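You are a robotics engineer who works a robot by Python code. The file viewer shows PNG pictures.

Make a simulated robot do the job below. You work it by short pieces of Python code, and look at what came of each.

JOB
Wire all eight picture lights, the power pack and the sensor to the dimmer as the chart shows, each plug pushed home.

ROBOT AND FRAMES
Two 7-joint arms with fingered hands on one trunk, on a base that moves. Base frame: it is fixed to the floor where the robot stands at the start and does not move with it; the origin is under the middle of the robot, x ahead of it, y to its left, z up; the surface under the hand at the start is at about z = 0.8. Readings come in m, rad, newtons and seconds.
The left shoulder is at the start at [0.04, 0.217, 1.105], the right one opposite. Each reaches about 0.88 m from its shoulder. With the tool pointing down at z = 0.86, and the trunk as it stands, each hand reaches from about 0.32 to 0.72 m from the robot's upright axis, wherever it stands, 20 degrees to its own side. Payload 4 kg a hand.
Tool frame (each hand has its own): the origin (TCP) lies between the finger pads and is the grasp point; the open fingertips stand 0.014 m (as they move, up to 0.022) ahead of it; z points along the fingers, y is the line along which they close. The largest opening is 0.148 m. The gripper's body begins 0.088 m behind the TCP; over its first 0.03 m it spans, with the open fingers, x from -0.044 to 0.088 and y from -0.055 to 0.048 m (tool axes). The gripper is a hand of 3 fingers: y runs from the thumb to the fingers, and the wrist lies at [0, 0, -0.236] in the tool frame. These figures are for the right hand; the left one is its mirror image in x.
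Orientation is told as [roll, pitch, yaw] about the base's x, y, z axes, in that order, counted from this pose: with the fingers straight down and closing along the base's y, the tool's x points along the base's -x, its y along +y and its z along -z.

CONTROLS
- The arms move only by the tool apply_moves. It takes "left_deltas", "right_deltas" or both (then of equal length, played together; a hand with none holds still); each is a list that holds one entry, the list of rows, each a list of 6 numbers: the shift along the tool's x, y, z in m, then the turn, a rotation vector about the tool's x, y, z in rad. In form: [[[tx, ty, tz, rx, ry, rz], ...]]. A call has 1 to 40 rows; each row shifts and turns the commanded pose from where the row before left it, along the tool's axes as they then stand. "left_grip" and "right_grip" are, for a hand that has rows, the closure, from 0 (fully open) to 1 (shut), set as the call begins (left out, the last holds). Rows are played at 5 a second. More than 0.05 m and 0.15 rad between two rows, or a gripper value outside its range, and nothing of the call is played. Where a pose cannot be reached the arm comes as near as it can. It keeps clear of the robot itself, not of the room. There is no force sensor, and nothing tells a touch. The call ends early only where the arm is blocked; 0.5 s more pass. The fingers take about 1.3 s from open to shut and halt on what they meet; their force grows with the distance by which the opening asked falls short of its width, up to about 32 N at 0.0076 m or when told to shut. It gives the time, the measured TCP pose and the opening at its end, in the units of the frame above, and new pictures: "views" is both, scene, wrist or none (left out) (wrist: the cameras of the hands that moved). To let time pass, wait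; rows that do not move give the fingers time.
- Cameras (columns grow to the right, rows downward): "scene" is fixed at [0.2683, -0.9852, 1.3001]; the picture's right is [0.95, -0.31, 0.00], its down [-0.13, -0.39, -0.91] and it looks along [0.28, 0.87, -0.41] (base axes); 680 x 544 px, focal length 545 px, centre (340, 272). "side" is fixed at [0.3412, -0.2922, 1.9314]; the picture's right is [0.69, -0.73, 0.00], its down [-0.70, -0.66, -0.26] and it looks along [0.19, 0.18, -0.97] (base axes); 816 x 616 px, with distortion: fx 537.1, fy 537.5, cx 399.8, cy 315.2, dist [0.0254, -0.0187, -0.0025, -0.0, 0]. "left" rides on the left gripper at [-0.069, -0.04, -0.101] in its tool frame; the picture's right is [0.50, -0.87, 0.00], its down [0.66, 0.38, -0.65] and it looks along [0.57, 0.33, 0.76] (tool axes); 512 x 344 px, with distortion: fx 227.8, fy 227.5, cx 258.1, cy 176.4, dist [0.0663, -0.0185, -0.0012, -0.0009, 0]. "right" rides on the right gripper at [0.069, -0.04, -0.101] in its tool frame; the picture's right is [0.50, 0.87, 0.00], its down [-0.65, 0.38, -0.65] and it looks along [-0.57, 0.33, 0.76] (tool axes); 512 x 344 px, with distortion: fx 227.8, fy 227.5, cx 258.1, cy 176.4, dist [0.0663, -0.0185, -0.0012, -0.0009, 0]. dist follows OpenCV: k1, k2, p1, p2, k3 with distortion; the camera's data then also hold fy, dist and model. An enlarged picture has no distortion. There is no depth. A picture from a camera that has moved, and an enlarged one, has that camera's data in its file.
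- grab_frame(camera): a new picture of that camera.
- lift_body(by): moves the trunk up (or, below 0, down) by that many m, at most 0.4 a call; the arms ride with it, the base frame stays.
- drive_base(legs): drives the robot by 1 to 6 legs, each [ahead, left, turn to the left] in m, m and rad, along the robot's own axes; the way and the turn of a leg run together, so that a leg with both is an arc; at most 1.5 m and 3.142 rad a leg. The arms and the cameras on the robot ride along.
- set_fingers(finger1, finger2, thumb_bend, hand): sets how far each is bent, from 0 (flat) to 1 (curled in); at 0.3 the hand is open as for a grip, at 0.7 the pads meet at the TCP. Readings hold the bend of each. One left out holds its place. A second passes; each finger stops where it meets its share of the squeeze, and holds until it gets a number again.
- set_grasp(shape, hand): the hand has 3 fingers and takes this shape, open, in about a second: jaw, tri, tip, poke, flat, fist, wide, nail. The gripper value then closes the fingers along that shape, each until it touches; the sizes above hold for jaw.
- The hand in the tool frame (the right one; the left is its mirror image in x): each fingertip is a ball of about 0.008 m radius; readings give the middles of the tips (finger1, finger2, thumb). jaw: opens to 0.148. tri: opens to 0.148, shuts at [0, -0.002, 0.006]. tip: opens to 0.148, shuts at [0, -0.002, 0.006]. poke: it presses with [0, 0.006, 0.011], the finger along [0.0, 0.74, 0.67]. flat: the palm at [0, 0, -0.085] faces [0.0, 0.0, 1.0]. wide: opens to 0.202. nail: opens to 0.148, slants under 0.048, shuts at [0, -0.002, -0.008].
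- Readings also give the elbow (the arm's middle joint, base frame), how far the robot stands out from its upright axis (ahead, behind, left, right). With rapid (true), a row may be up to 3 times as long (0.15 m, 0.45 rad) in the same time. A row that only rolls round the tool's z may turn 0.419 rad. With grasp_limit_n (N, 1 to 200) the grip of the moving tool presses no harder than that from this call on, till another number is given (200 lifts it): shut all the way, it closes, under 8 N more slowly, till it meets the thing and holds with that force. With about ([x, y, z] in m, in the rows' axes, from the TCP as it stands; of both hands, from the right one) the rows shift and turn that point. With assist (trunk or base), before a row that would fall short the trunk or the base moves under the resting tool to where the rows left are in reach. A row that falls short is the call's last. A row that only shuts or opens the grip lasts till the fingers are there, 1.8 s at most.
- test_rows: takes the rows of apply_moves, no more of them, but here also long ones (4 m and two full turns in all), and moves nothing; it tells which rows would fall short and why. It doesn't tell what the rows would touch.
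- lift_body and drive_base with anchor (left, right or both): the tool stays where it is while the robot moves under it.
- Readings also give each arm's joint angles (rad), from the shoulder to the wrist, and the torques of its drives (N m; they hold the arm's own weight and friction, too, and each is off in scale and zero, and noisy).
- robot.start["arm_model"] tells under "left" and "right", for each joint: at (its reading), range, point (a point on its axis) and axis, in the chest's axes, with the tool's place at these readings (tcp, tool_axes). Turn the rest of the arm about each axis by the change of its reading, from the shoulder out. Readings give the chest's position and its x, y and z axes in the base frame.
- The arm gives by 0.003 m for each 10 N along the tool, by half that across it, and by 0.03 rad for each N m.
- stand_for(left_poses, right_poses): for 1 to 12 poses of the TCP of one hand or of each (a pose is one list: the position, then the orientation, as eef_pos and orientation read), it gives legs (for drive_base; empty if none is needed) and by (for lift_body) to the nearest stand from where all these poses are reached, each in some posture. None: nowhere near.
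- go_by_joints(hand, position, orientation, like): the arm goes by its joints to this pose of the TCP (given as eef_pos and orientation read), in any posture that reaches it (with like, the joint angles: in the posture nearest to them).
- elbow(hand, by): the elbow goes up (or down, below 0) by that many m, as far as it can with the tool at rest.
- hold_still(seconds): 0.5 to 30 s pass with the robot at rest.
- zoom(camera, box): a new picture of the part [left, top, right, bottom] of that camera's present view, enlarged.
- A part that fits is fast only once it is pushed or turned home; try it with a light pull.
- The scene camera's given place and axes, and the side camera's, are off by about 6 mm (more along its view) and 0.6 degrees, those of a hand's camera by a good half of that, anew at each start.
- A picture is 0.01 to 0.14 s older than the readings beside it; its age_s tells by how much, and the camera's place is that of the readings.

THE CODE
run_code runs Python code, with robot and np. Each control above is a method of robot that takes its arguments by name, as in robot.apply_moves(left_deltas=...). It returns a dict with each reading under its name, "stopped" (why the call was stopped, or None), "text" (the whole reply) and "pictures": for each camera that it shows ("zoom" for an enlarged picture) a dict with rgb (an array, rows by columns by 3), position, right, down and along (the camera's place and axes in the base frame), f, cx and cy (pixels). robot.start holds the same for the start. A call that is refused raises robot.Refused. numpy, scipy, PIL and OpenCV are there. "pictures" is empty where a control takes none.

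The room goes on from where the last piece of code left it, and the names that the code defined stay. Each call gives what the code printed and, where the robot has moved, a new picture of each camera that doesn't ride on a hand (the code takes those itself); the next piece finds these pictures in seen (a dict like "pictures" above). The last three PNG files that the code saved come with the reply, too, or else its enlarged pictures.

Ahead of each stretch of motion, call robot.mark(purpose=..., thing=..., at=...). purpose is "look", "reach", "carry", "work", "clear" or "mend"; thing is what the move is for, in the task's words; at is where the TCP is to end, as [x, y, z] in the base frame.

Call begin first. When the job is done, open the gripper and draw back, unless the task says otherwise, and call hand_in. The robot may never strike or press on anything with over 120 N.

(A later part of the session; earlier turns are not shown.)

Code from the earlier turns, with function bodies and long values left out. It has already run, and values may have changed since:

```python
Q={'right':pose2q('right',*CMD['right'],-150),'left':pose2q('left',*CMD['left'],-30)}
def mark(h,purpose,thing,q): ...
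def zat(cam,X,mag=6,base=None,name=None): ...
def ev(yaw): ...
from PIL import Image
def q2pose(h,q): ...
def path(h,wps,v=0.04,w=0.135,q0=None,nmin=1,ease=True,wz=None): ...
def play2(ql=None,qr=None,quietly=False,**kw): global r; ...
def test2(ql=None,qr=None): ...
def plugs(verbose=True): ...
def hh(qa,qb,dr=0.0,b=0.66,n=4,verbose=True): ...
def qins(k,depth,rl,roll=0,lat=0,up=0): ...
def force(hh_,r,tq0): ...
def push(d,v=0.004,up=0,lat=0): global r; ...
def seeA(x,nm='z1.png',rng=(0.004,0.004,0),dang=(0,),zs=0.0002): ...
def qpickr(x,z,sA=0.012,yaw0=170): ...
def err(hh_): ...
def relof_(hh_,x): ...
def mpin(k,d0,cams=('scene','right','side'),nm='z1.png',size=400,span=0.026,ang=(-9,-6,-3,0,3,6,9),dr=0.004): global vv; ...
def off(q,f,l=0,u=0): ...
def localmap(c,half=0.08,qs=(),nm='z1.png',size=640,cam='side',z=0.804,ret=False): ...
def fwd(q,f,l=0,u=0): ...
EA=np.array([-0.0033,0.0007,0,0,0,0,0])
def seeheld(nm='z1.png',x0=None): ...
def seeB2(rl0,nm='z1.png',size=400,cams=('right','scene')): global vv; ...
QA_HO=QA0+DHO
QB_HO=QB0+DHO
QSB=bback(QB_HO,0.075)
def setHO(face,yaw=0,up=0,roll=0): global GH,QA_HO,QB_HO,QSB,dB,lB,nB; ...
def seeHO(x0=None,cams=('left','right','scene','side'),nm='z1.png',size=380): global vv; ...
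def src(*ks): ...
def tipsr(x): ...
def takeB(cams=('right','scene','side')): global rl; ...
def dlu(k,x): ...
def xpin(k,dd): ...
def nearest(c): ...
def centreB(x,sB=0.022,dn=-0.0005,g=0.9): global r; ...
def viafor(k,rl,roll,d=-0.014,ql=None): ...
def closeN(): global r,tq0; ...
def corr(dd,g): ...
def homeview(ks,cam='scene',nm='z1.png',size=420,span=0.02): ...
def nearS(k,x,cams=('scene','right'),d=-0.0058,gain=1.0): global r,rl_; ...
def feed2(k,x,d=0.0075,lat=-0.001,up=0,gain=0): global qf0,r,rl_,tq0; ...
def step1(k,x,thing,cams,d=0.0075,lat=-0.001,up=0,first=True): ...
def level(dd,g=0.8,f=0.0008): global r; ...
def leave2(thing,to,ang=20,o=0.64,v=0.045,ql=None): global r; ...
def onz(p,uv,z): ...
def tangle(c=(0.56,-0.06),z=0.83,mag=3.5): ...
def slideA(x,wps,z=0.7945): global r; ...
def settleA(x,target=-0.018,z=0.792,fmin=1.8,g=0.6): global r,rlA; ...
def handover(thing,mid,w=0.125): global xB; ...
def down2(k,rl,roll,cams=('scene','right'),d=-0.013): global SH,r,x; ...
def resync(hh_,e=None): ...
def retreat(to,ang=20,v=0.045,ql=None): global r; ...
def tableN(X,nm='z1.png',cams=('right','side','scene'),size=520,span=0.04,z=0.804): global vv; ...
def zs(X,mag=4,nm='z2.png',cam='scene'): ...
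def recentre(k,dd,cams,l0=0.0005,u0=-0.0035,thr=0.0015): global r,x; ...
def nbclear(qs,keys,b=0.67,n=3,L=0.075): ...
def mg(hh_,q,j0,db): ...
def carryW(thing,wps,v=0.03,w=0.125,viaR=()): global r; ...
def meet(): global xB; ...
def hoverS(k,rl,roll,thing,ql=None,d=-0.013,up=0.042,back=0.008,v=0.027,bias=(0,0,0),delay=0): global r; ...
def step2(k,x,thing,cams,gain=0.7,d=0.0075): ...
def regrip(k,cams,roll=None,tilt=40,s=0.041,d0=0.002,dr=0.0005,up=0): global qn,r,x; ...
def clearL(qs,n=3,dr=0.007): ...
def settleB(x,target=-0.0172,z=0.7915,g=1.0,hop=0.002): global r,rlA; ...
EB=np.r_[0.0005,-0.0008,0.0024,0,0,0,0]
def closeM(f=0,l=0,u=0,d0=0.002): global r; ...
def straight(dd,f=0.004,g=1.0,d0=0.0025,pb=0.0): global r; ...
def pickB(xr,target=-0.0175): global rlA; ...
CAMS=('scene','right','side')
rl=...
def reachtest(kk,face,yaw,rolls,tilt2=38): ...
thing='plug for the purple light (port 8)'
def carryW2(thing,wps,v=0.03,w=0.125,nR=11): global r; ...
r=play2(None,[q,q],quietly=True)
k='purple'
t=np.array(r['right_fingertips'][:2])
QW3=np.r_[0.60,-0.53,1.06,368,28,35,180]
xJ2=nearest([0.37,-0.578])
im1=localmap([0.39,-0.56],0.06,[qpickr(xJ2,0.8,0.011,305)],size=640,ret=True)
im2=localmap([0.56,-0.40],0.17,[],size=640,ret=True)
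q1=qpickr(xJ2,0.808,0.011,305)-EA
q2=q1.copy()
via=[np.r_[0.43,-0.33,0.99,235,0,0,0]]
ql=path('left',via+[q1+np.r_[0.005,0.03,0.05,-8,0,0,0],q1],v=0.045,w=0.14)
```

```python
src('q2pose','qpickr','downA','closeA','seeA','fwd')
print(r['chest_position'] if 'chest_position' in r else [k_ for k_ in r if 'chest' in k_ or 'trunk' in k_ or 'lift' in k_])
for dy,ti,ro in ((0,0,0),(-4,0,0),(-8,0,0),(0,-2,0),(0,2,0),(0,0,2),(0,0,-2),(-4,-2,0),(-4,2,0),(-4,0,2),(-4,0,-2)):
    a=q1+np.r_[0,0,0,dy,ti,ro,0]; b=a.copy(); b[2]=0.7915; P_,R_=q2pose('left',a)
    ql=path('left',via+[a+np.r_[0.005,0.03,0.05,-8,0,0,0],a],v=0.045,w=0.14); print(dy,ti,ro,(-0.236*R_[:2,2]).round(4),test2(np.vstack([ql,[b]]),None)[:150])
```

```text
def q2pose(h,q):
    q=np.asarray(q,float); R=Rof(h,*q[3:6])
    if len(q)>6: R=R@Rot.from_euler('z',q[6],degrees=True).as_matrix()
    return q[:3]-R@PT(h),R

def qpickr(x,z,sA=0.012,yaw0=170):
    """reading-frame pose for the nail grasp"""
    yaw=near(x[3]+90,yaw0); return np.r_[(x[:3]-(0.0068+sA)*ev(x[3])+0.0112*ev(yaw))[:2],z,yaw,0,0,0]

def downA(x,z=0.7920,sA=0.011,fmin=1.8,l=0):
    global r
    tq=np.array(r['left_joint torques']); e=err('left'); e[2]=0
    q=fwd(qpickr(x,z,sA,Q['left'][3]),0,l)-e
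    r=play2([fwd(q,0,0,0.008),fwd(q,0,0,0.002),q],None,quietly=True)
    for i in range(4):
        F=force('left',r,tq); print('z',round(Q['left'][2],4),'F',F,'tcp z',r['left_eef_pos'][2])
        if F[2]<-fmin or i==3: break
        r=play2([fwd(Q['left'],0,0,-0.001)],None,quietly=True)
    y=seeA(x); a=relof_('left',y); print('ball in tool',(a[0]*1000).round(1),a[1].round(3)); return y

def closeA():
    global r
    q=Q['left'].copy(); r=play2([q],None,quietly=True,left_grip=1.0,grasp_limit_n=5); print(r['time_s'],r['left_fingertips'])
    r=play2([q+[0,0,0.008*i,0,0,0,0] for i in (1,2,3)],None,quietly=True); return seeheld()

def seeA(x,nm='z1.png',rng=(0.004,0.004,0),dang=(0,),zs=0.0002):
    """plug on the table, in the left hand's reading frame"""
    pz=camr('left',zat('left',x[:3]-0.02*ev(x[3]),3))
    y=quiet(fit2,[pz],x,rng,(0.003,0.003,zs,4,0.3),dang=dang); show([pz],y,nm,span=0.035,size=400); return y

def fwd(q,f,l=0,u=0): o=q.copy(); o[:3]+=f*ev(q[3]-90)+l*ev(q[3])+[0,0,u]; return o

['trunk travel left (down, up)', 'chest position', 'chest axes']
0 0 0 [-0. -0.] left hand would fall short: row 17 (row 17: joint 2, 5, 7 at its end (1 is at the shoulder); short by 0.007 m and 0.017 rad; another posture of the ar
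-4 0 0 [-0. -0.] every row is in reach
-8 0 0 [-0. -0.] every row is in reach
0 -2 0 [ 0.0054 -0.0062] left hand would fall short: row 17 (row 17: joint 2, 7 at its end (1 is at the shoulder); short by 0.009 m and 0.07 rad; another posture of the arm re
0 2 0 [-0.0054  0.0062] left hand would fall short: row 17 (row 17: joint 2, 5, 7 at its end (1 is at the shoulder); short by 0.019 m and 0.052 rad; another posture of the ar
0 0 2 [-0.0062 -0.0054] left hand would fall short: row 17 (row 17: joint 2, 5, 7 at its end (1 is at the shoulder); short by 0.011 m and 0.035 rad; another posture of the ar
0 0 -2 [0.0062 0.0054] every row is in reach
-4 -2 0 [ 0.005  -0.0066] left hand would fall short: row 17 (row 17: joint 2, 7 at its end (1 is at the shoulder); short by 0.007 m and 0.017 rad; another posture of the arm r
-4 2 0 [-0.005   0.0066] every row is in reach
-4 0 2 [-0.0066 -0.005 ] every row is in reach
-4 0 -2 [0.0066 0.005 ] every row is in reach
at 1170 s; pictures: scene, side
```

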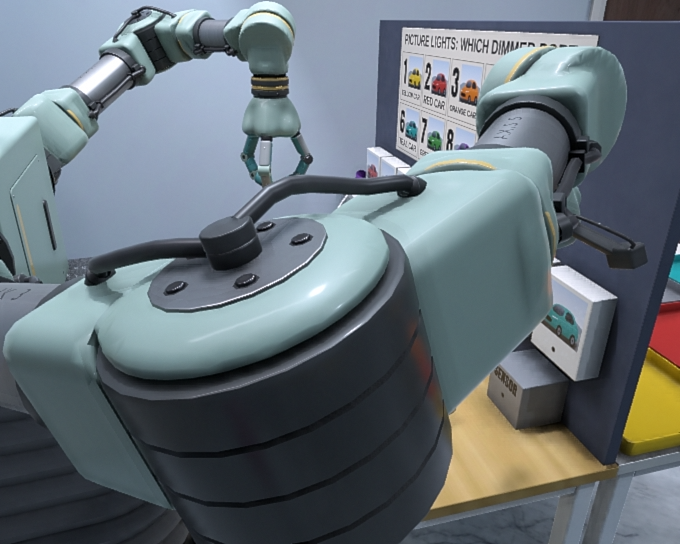

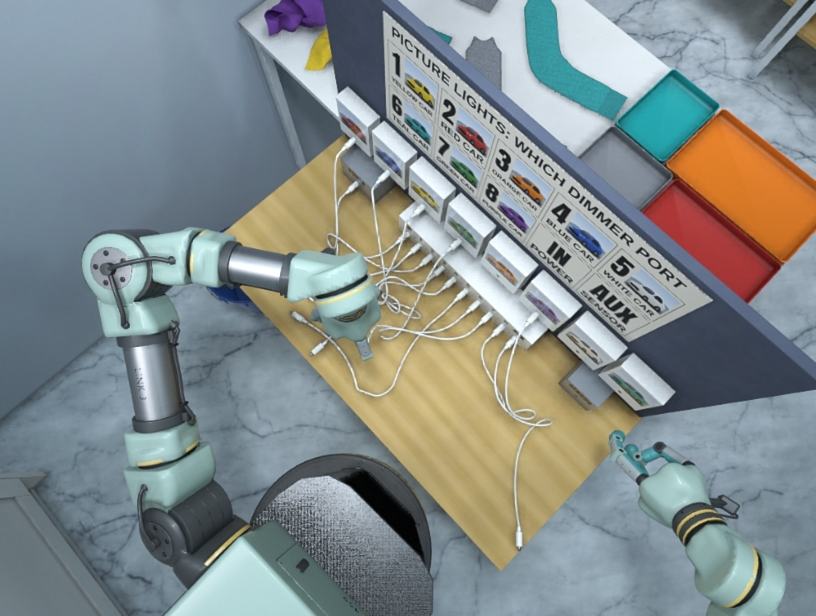

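```python
thing='plug for the sensor (AUX)'
def turnq(q,dyaw,about):
    """turn a vertical left pose about a table point"""
    o=q.copy(); c,s=np.cos(np.radians(dyaw)),np.sin(np.radians(dyaw)); d=q[:2]-about[:2]; o[:2]=about[:2]+np.array([c*d[0]-s*d[1],s*d[0]+c*d[1]]); o[3]+=dyaw; return o
def qpickT(x,z,dyaw,yaw0,sA=0.0105): return turnq(qpickr(x,z,sA,yaw0),dyaw,x[:3]-0.017*ev(x[3]))
x=xJ2.copy(); x[:2]+=[0,0.001]
q1=qpickT(x,0.808,-7,305)-EA; q2=q1.copy(); q2[2]=0.7915
ql=path('left',via+[q1+np.r_[0.005,0.03,0.05,-8,0,0,0],q1],v=0.045,w=0.14); t=test2(np.vstack([ql,[q2,fwd(q2,0.004,0.004)]]),None); c=hh(ql,[Q['right']]*len(ql),dr=0.007,b=0.635,verbose=False); print(len(ql),c,t[:200])
if 'every row' in t and c>0.012:
    mark('left','reach',thing,q1); r=play2(ql,None,quietly=True); print(r['left_joint angles'],err('left'))
    xr=seeA(x,rng=(0.005,0.005,0),dang=(-4,0,4)); print(xr,relof_('left',xr))
    Image.fromarray(zat('left',xr[:3]-0.02*ev(xr[3]),1.6)['rgb']).save('z2.png')
```

```text
16 0.03 every row is in reach
[1.262, -0.384, -1.414, 1.312, -2.695, 2.192, 3.04] [-0.0009  0.0054 -0.0009  0.      0.      0.      0.    ]
[  0.3712  -0.58     0.8067 221.3356  -0.007 ] (array([-0.0232,  0.0004,  0.0064]), array([-0.9927,  0.1205, -0.0033]))
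at 1175 s; pictures: scene, side, z1.png, z2.png
```

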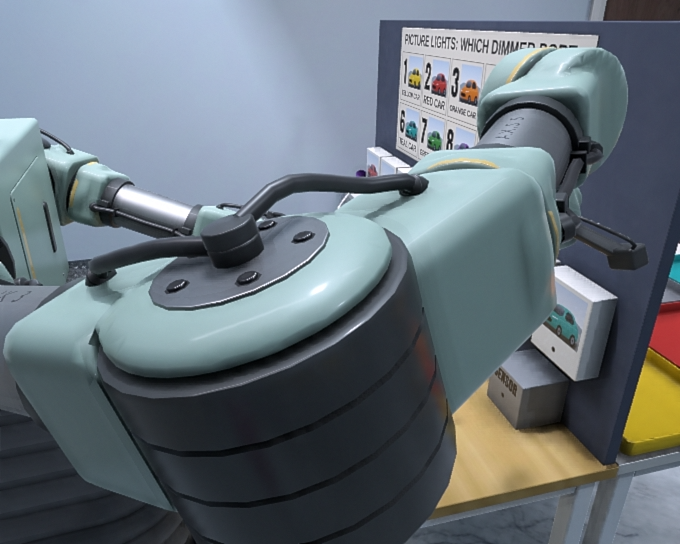

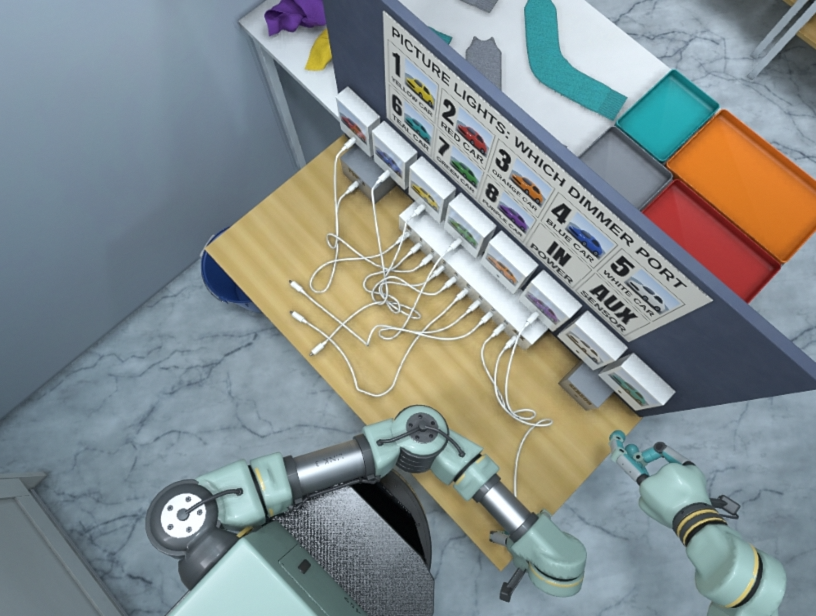

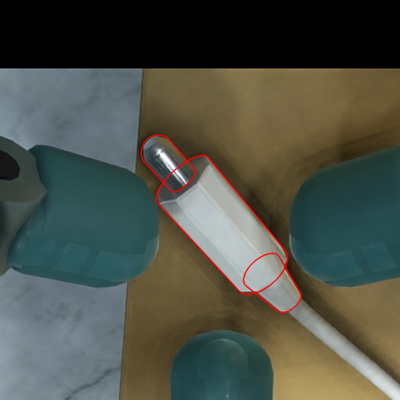

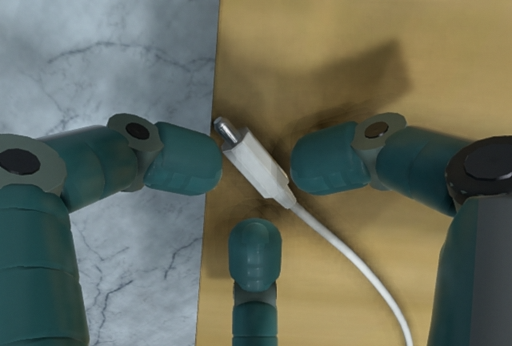

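```python
e=err('left'); e[2]=0
q=qpickT(xr,0.7948,-7,305,sA=0.0108)-e; qs=[fwd(q,0,0,0.009),fwd(q,0,0,0.003),q,q]; t=test2(qs,None); print(q,t[:250])
if 'every row' in t:
    tq=np.array(r['left_joint torques']); r=play2(qs,None,quietly=True); print('F',force('left',r,tq),r['left_eef_pos'],r['left_joint angles'],r['left_fingertips'])
    xr=seeA(xr); a=relof_('left',xr); print((a[0]*1000).round(1),a[1].round(3))
    Image.fromarray(zat('left',xr[:3]-0.02*ev(xr[3]),1.8)['rgb']).save('z2.png')
```

```text
[  0.3917  -0.5831   0.7948 304.3356   0.       0.       0.    ] every row is in reach
F [-0.2 -0.8 -0.9] [0.3868, -0.5727, 0.8] [1.23, -0.4, -1.424, 1.29, -2.717, 2.176, 3.04] [[-0.0191, 0.0108, -0.0087], [0.0189, 0.0111, -0.0071], [0.0001, -0.0222, -0.0075]]
[-17.7  -2.   -6.7] [-0.993  0.119 -0.004]
at 1176 s; pictures: scene, side, z1.png, z2.png
```

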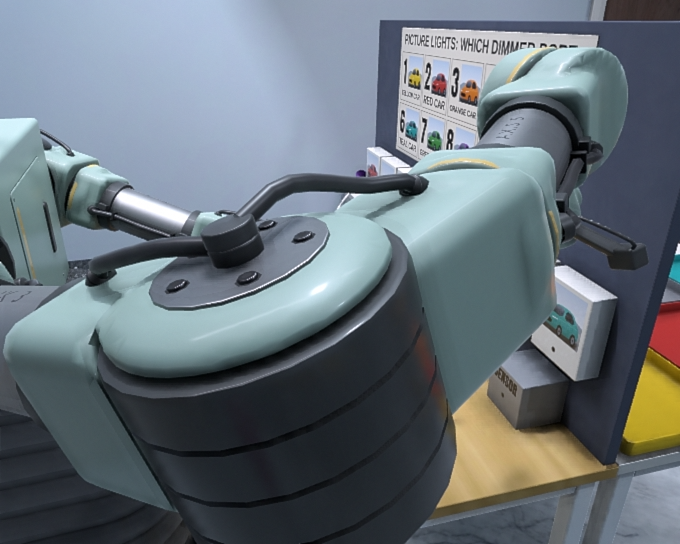

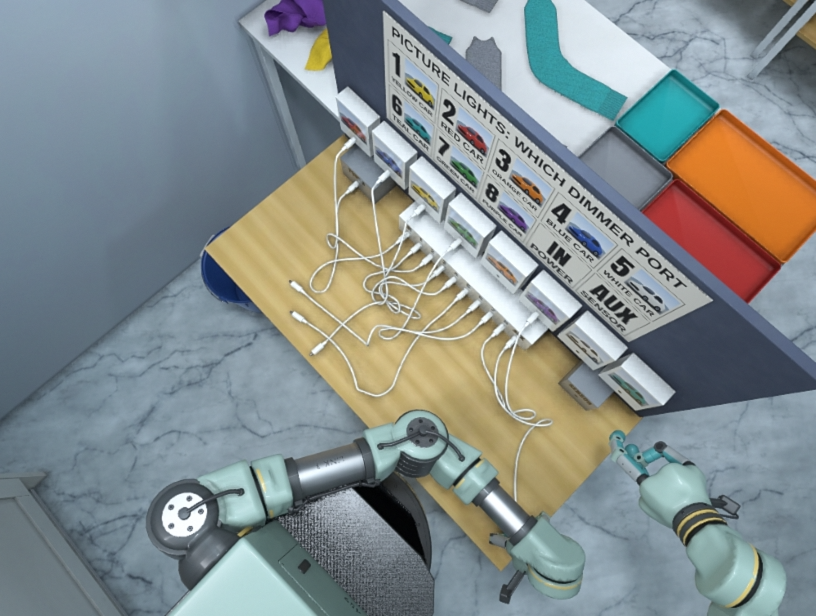

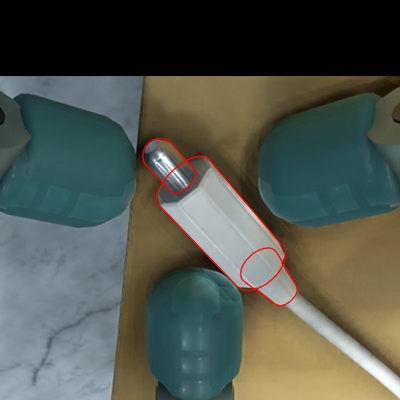

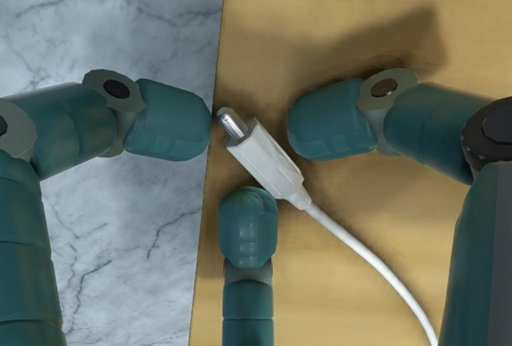

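```python
q=Q['left'].copy(); lift=[q+np.r_[0.001*i,0.0012*i,0.008*i,-0.5*i,0,0,0] for i in (1,2,3)]; t=test2(lift,None); print(t[:200])
if 'every row' in t:
    r=play2([q],None,quietly=True,left_grip=1.0,grasp_limit_n=5); print(r['time_s'],r['left_fingertips'])
    f=np.array(r['left_fingertips'])
    if abs(f[0,0])<0.0155 and abs(f[1,0])<0.0155 and f[2,1]<-0.012:
        r=play2(lift,None,quietly=True); rlA=seeheld()
    else: xr=seeA(xr); print(relof_('left',xr))
```

```text
every row is in reach
1177.0 [[-0.0115, 0.0082, -0.0096], [0.0108, 0.0069, -0.0106], [0.0005, -0.0156, -0.01]]
held: score 29 ball [-14.3  -0.7  -6. ] yaw 10.3 pitch -1.2 [[-0.0115, 0.0082, -0.0096], [0.0108, 0.0069, -0.0106], [0.0005, -0.0156, -0.01]]
at 1178 s; pictures: scene, side, z1.png
```

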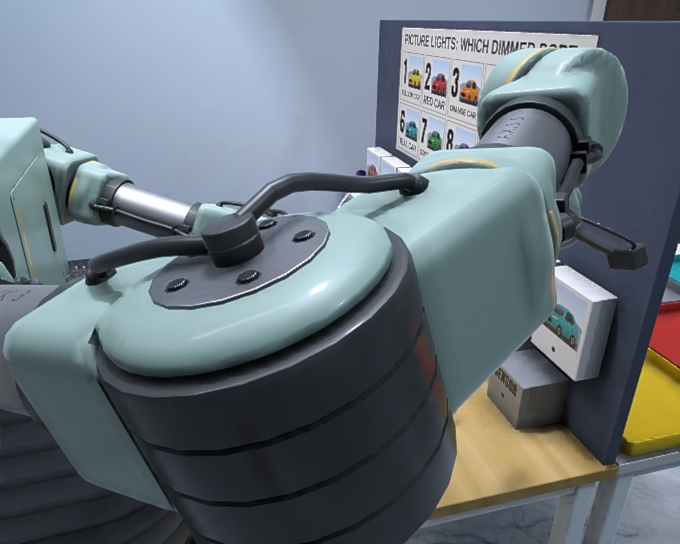

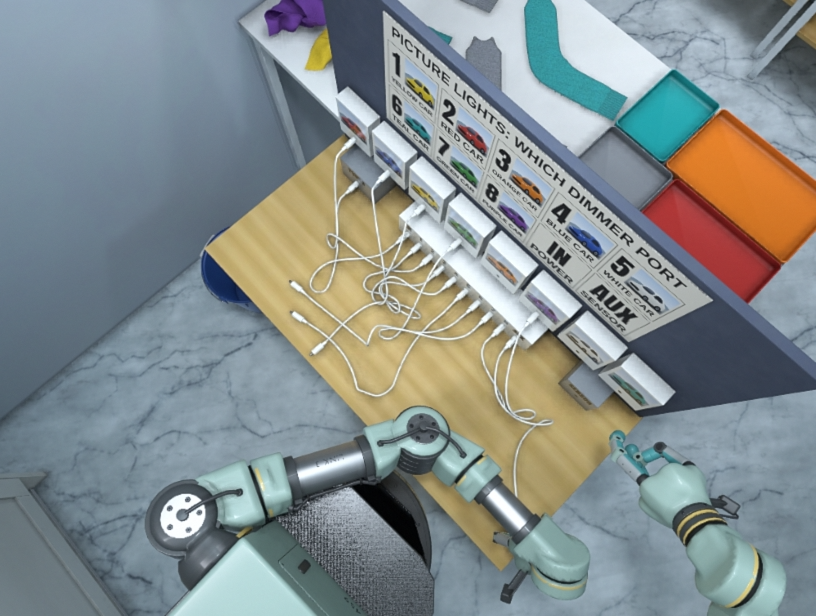

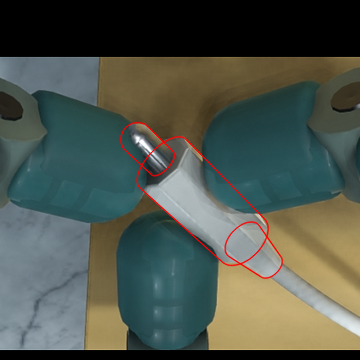

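```python
setHO((0.575,-0.37,0.98),14); print(QA_HO.round(3),QB_HO.round(3),QSB.round(3))
wps=[np.r_[0.405,-0.53,0.89,285,0,0,0],np.r_[0.435,-0.46,0.955,235,-3,0,0],np.r_[0.505,-0.40,0.975,168,-16,0,0]]
ql=path('left',wps+[QA_HO],v=0.03,w=0.125); print(len(ql),clearL(ql))
ok=carryW2(thing,wps,nR=9)
if ok: xB=seeHO(cams=('left','right','side'),nm='z2.png')
```

```text
[  0.567  -0.373   0.961 104.    -45.      0.      0.   ] [  0.558  -0.376   0.977 374.     40.     54.    180.   ] [  0.512  -0.428   1.005 374.     40.     54.    180.   ]
clearL [('cam', 'lights', 87), ('cam', 'wall', 95), ('nr1', 'lights', 99)]
31 0.08723002426395224
31 clear 0.03 every row is in reach
1185.6 [[-0.0122, 0.0068, -0.0083], [0.0124, 0.0067, -0.0105], [0.0005, -0.0156, -0.01]]
plug [ 0.5791 -0.3635  0.977  23.8097  5.136 ] score 67 in left [-15.2  -1.5  -6.5] [-0.98  0.17 -0.05]
at 1186 s; pictures: scene, side, z2.png
```

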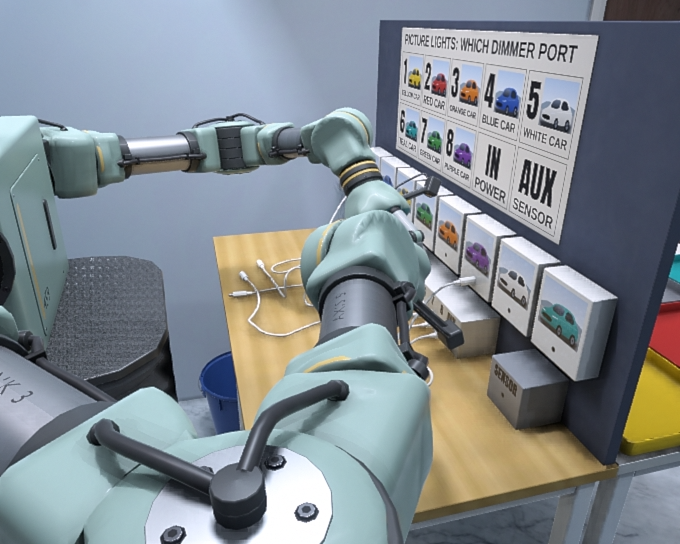

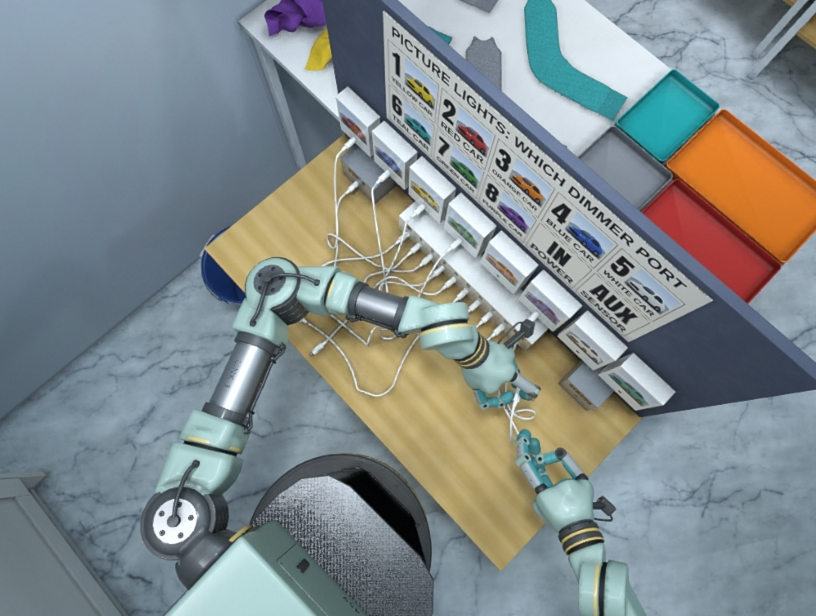

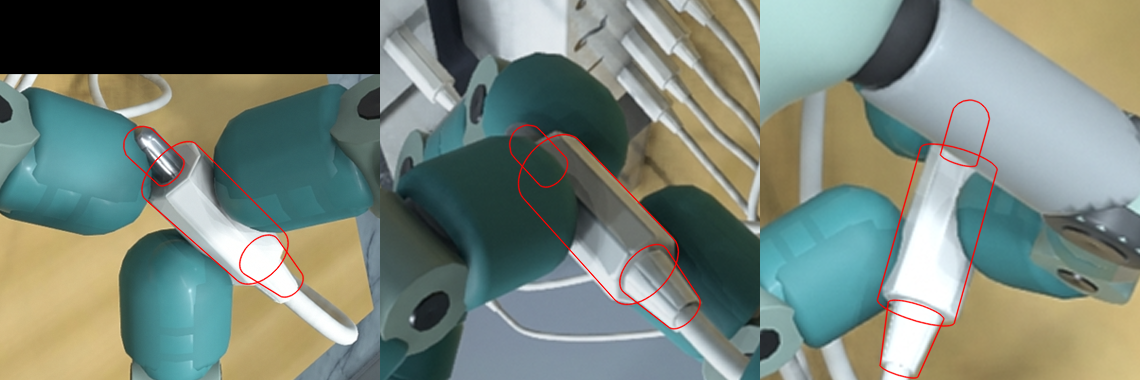

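```python
print(meet())
```

```text
plug [ 0.5791 -0.3636  0.977  23.7144  5.1046] score 67 in left [-15.2  -1.5  -6.5] [-0.98  0.17 -0.05]
[(('frT', 'fT-1'), np.float64(2.3)), (('thT', 'fT-1'), np.float64(3.4)), (('frT', 'fT1'), np.float64(3.5)), (('fr0', 'fT-1'), np.float64(4.1))]
[  0.552  -0.374   0.979 376.221  41.796  53.98  180.   ] every row is in reach
plug [ 0.579  -0.3634  0.9767 23.8288  3.7493] score 72 in left [-15.2  -1.2  -6.1] [-0.98  0.16 -0.07]
pinch point: sB, n, lateral mm [21.2  0.6  0.2]
True
at 1187 s; pictures: scene, side, z2.png, z1.png
```

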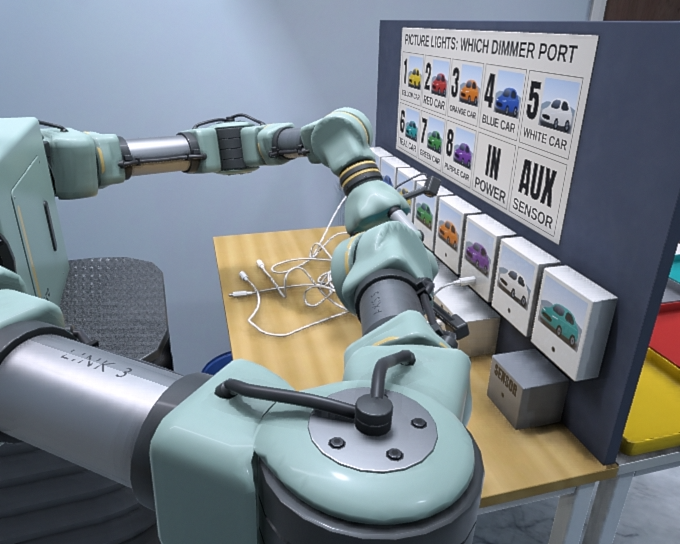

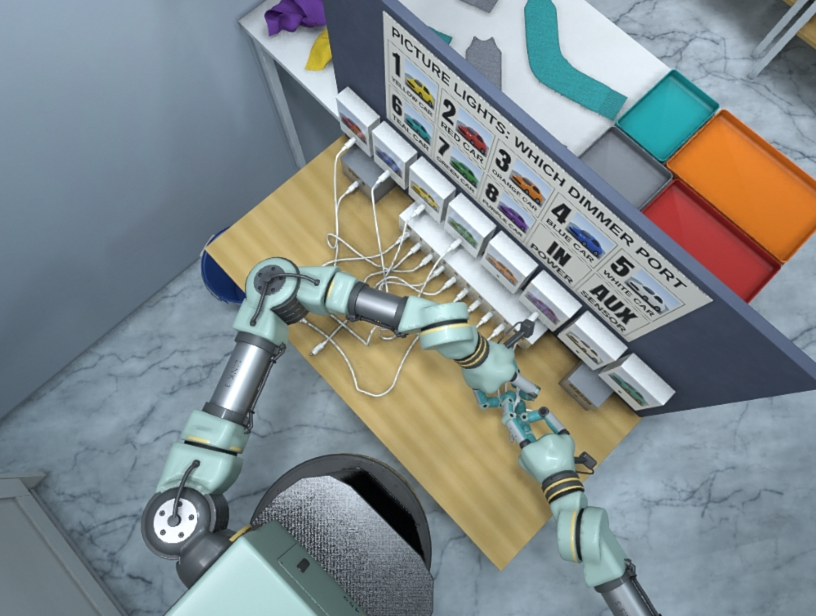

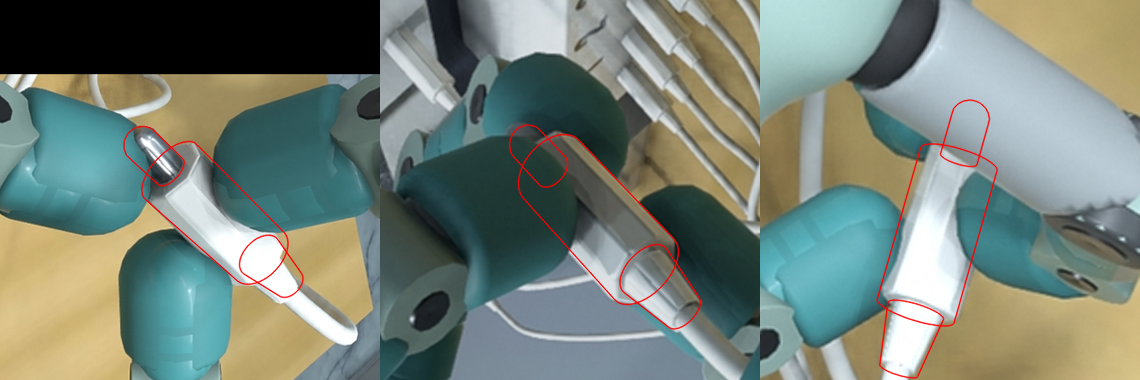

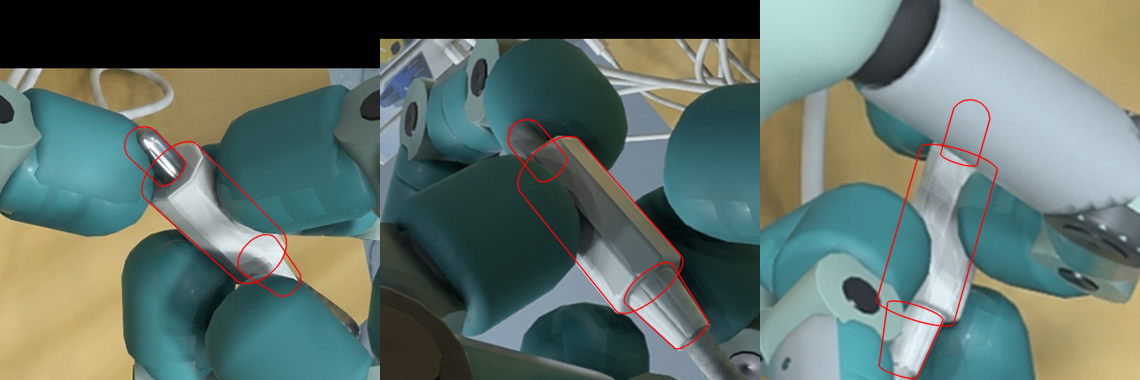

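```python
print(takeB(cams=('right','side')))
```

```text
[0.67, 0.65, 1.0] [[0.0112, 0.0055, 0.0077], [-0.0129, 0.0061, 0.0091]] sep 0.0241
1191.4 [[0.0091, 0.005, 0.0058], [-0.0152, 0.0059, 0.0093]]
score 63 43 in pinch [ -0.2 -14.3  28.5] [ 0.084 -0.704  0.705] tilt 45.0
s 22.1 n 0.9
True
at 1191 s; pictures: scene, side, z1.png
```

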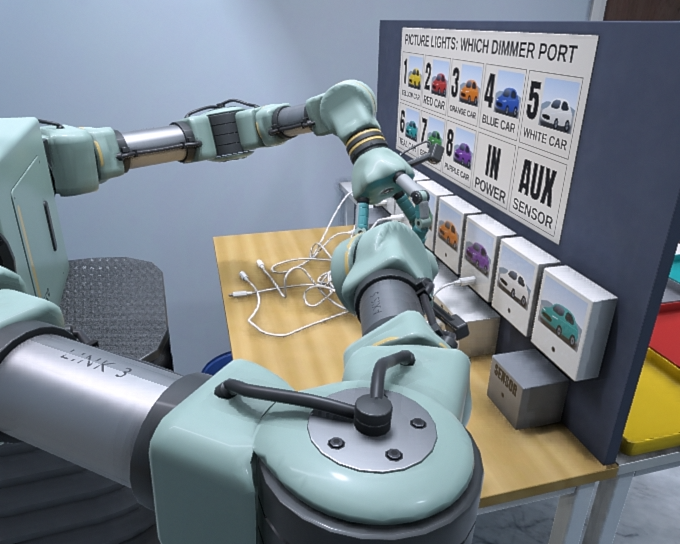

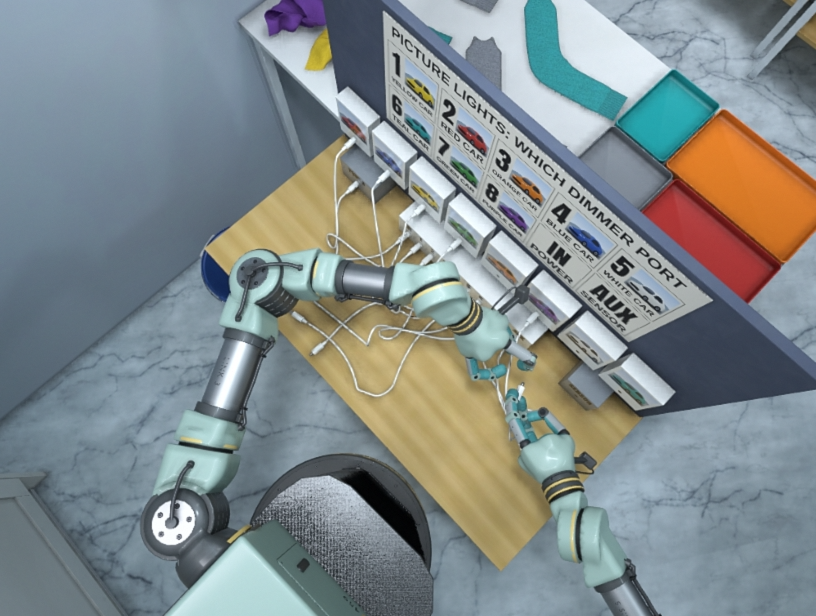

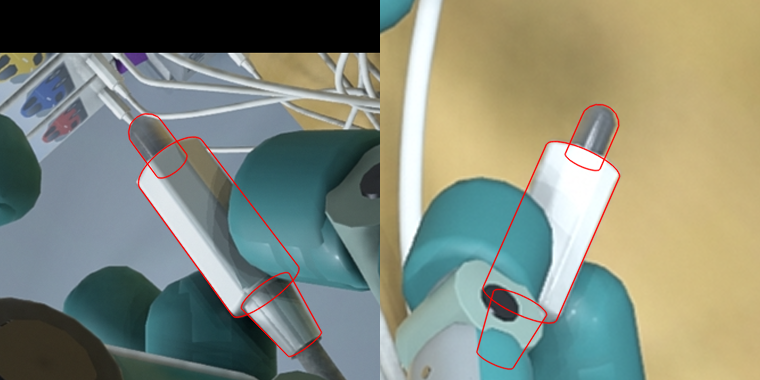

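```python
k='sensor'; roll=0; ql=path('left',[np.r_[0.50,-0.15,1.03,150,-14,0,0],np.r_[0.44,-0.02,1.0,178,0,0,0]],v=0.045,w=0.14); print(clearL(ql)); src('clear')
ok=hoverS(k,rl,roll,thing,ql=ql,delay=2); print(ok)
if ok: rl=seeB2(rl,nm='z2.png',cams=('right','scene','side'))
```

```text
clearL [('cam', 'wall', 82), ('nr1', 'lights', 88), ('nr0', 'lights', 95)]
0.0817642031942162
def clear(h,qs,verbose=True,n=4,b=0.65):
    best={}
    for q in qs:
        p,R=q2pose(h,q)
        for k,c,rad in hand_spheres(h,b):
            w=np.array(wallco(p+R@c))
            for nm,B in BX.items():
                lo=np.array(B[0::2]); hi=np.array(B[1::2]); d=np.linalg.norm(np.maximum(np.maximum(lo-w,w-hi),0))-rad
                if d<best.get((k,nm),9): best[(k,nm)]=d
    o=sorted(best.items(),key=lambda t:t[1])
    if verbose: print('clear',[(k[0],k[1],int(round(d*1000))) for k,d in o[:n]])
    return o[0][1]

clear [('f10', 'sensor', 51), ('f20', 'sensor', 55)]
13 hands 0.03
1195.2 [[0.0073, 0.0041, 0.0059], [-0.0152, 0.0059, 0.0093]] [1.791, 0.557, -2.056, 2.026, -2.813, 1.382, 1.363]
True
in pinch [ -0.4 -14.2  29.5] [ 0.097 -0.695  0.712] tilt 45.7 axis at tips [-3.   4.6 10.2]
at 1195 s; pictures: scene, side, z2.png
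```

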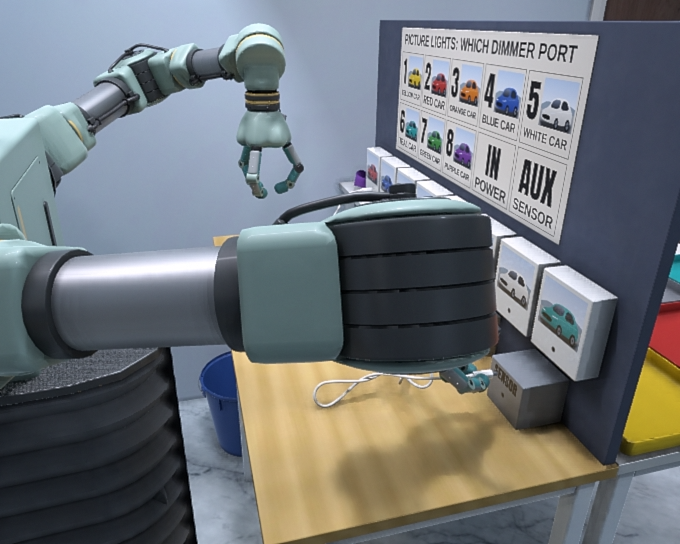

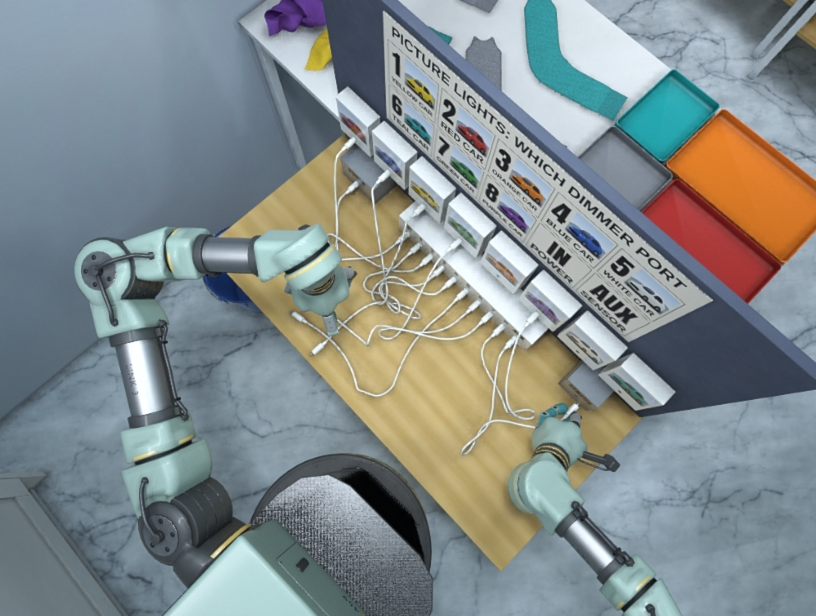

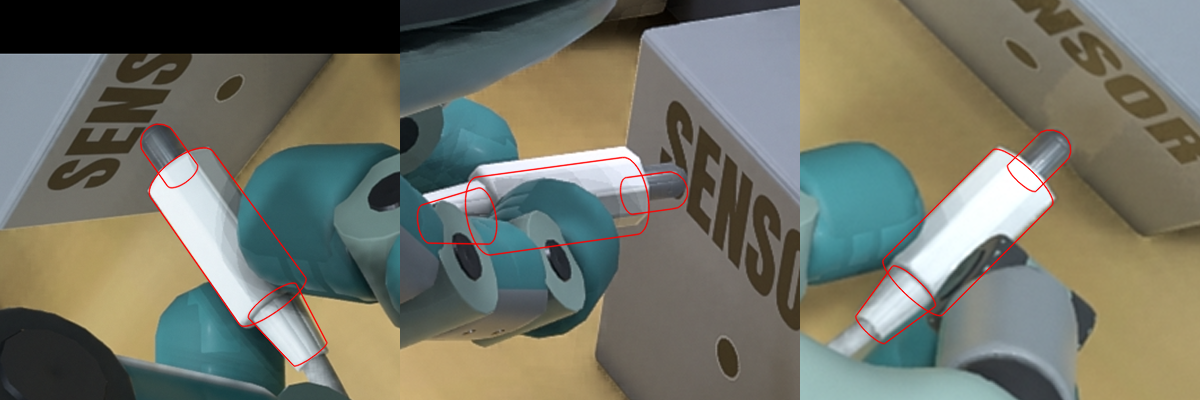

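```python
pre=qins(k,-0.013,rl,roll)-EB; t=test2(None,[off(pre,-0.003,-0.003,0.015),pre,off(pre,0.01),off(pre,0.022)]); print(pre.round(3),t[:250],r['right_elbow'])
if 'every row' in t: x=down2(k,rl,roll,cams=CAMS); print(r['right_joint angles'])
```

```text
[  0.629  -0.471   0.829 362.575  45.712   0.    180.   ] every row is in reach [0.3854, -0.7303, 1.1638]
[[0.0073, 0.0041, 0.0059], [-0.0152, 0.0059, 0.0093]]
scene shift [ 0.1 -0.1 -0.1] ; right shift [ 1.5 -1.  -0.2] ; side shift [ 0.  -0.3 -0. ] ; ball (depth,left,up) [-13.2  -3.1   2.7] yaw err -0.9 pitch 0.7
[1.829, 0.449, -2.281, 1.965, -2.862, 1.218, 1.618]
at 1197 s; pictures: scene, side, z1.png
```

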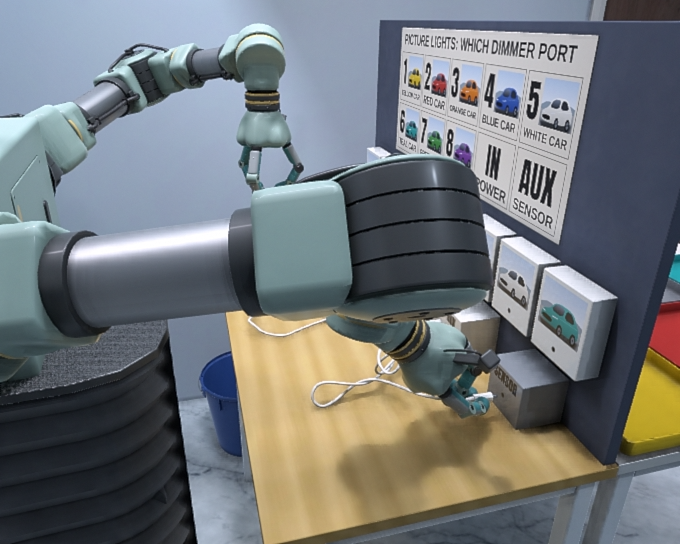

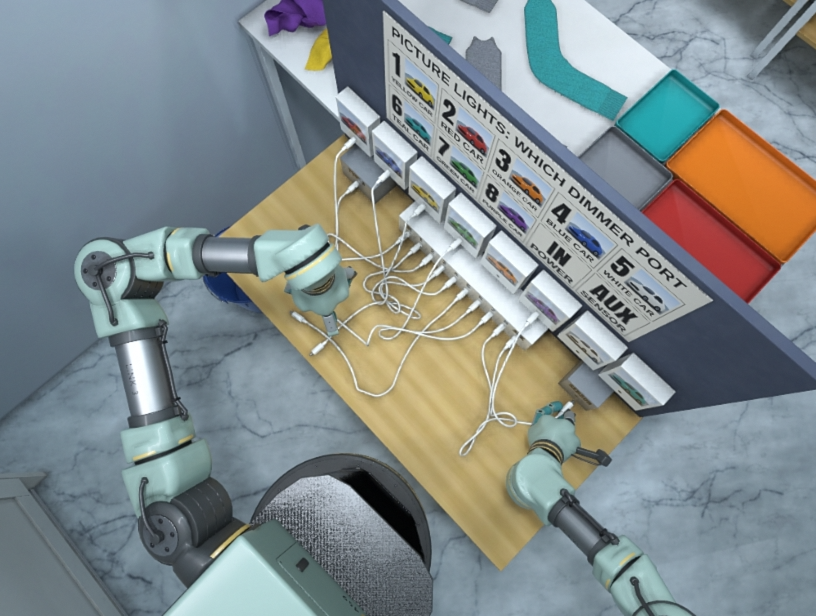

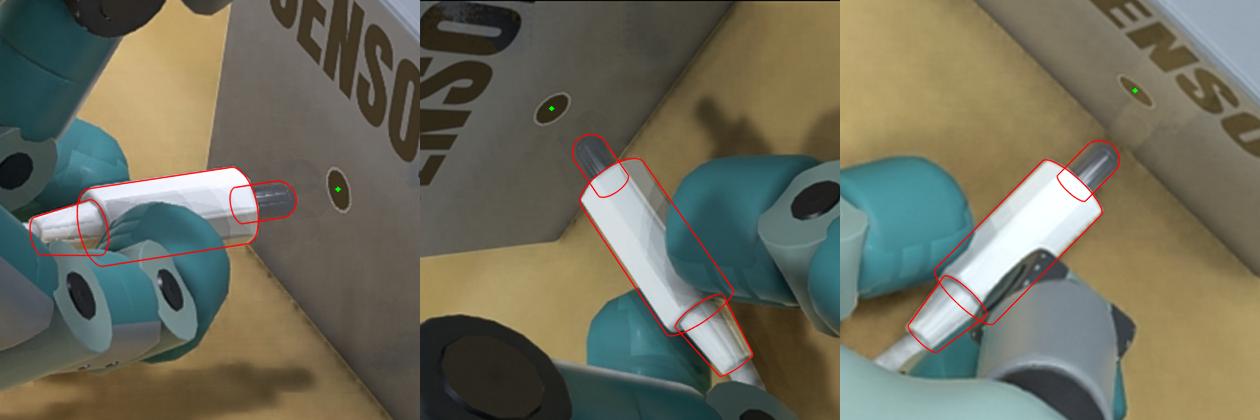

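```python
x,dd=step2(k,x,thing,CAMS,d=0.007); print(dd)
```

```text
scene shift [ 0.1 -0.1 -0.1] ; right shift [ 1.2 -1.  -0.3] ; side shift [ 0.  -0.3 -0. ] ; ball (depth,left,up) [-7.  -0.4 -0.1] yaw err -0.3 pitch 0.8
[1.862, 0.414, -2.351, 1.944, -2.866, 1.147, 1.702]
[[0.0065, 0.0044, 0.0048], [-0.0164, 0.0078, 0.0097]] F [ 2.5 -1.3  2.4]
depth 1.7 mm (home 6.8) yaw err -1.3 pitch -6.7
(np.float64(0.0017270411195407234), np.float64(-1.3030242555406053), np.float64(-6.665256947018177))
at 1200 s; pictures: scene, side, z2.png, z1.png
```

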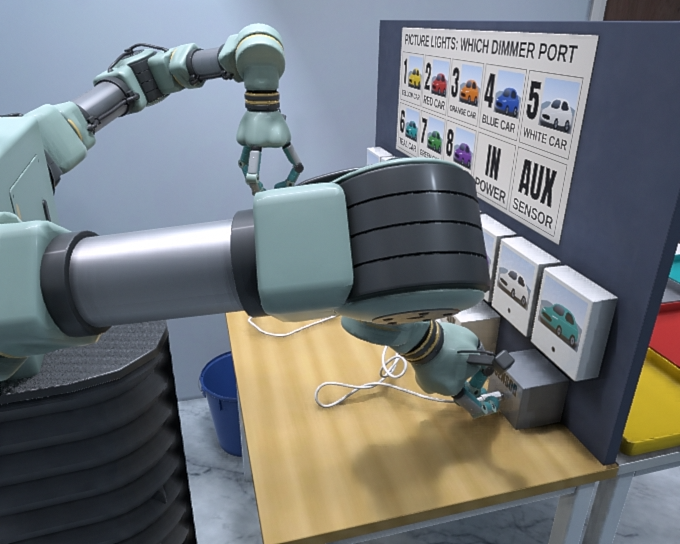

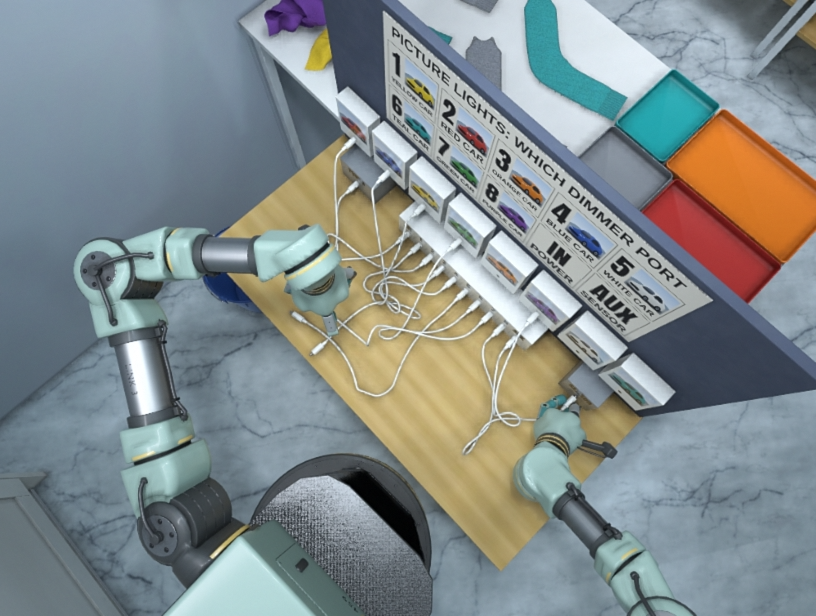

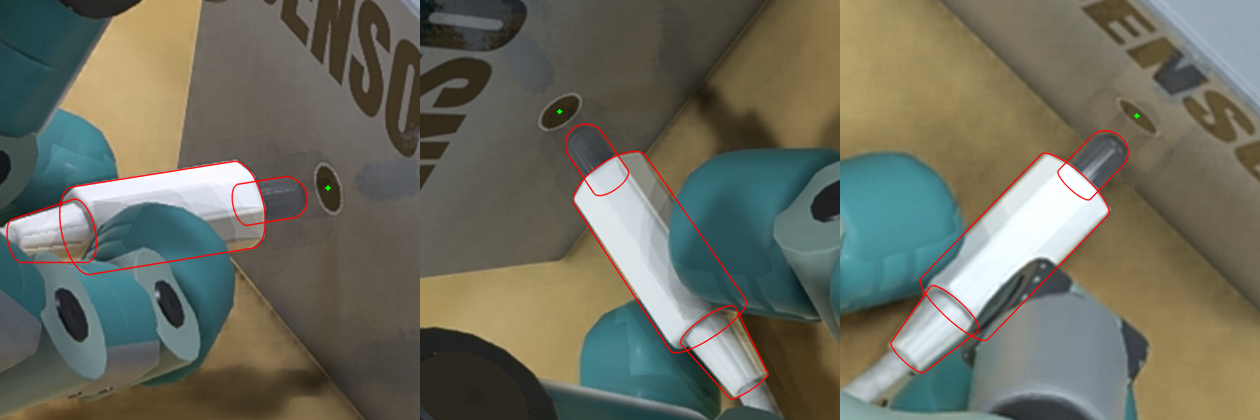

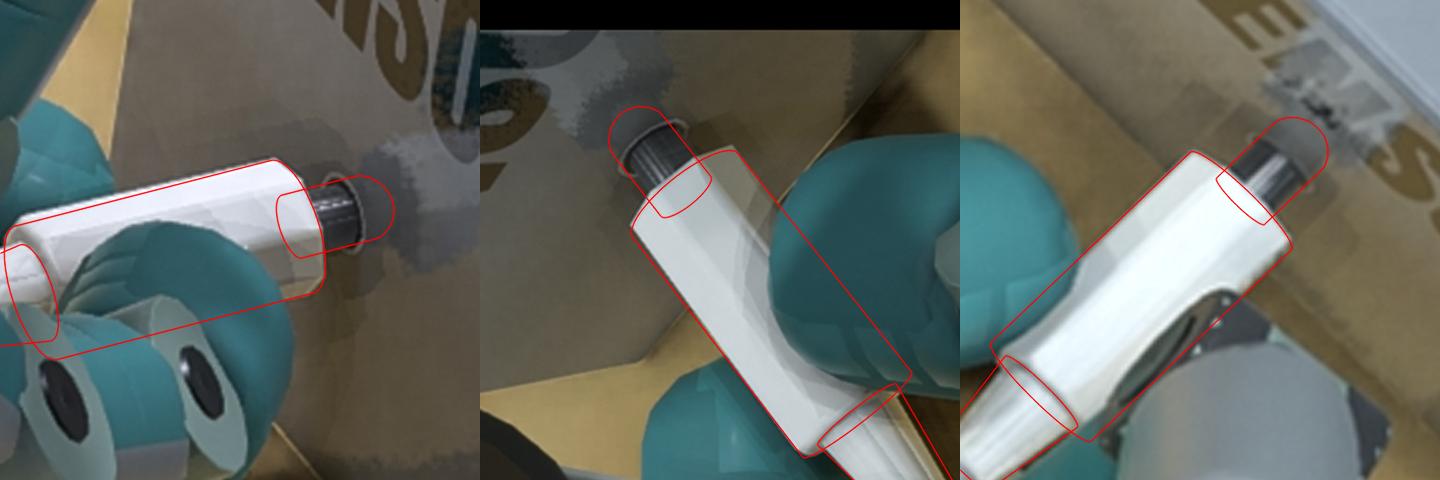

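```python
push(0.002,v=0.003,up=0.0024,lat=-0.0004); dd=mpin(k,0.002,cams=CAMS,dr=0.0015,size=480,span=0.024)
```

```text
right t 1200.9 rows 3 err [-0.9 -2.9  3.7] [-10.   7.  -0.] q [ 1.82  0.44 -2.29  1.88 -2.83  1.13  1.61] [0.7, 0.63, 1.0]
[[0.0058, 0.006, 0.0054], [-0.0164, 0.0078, 0.0097]] F [ 4.  -1.9  2.7]
depth 2.7 mm (home 6.8) yaw err -2.3 pitch -3.0
at 1201 s; pictures: scene, side, z1.png
```

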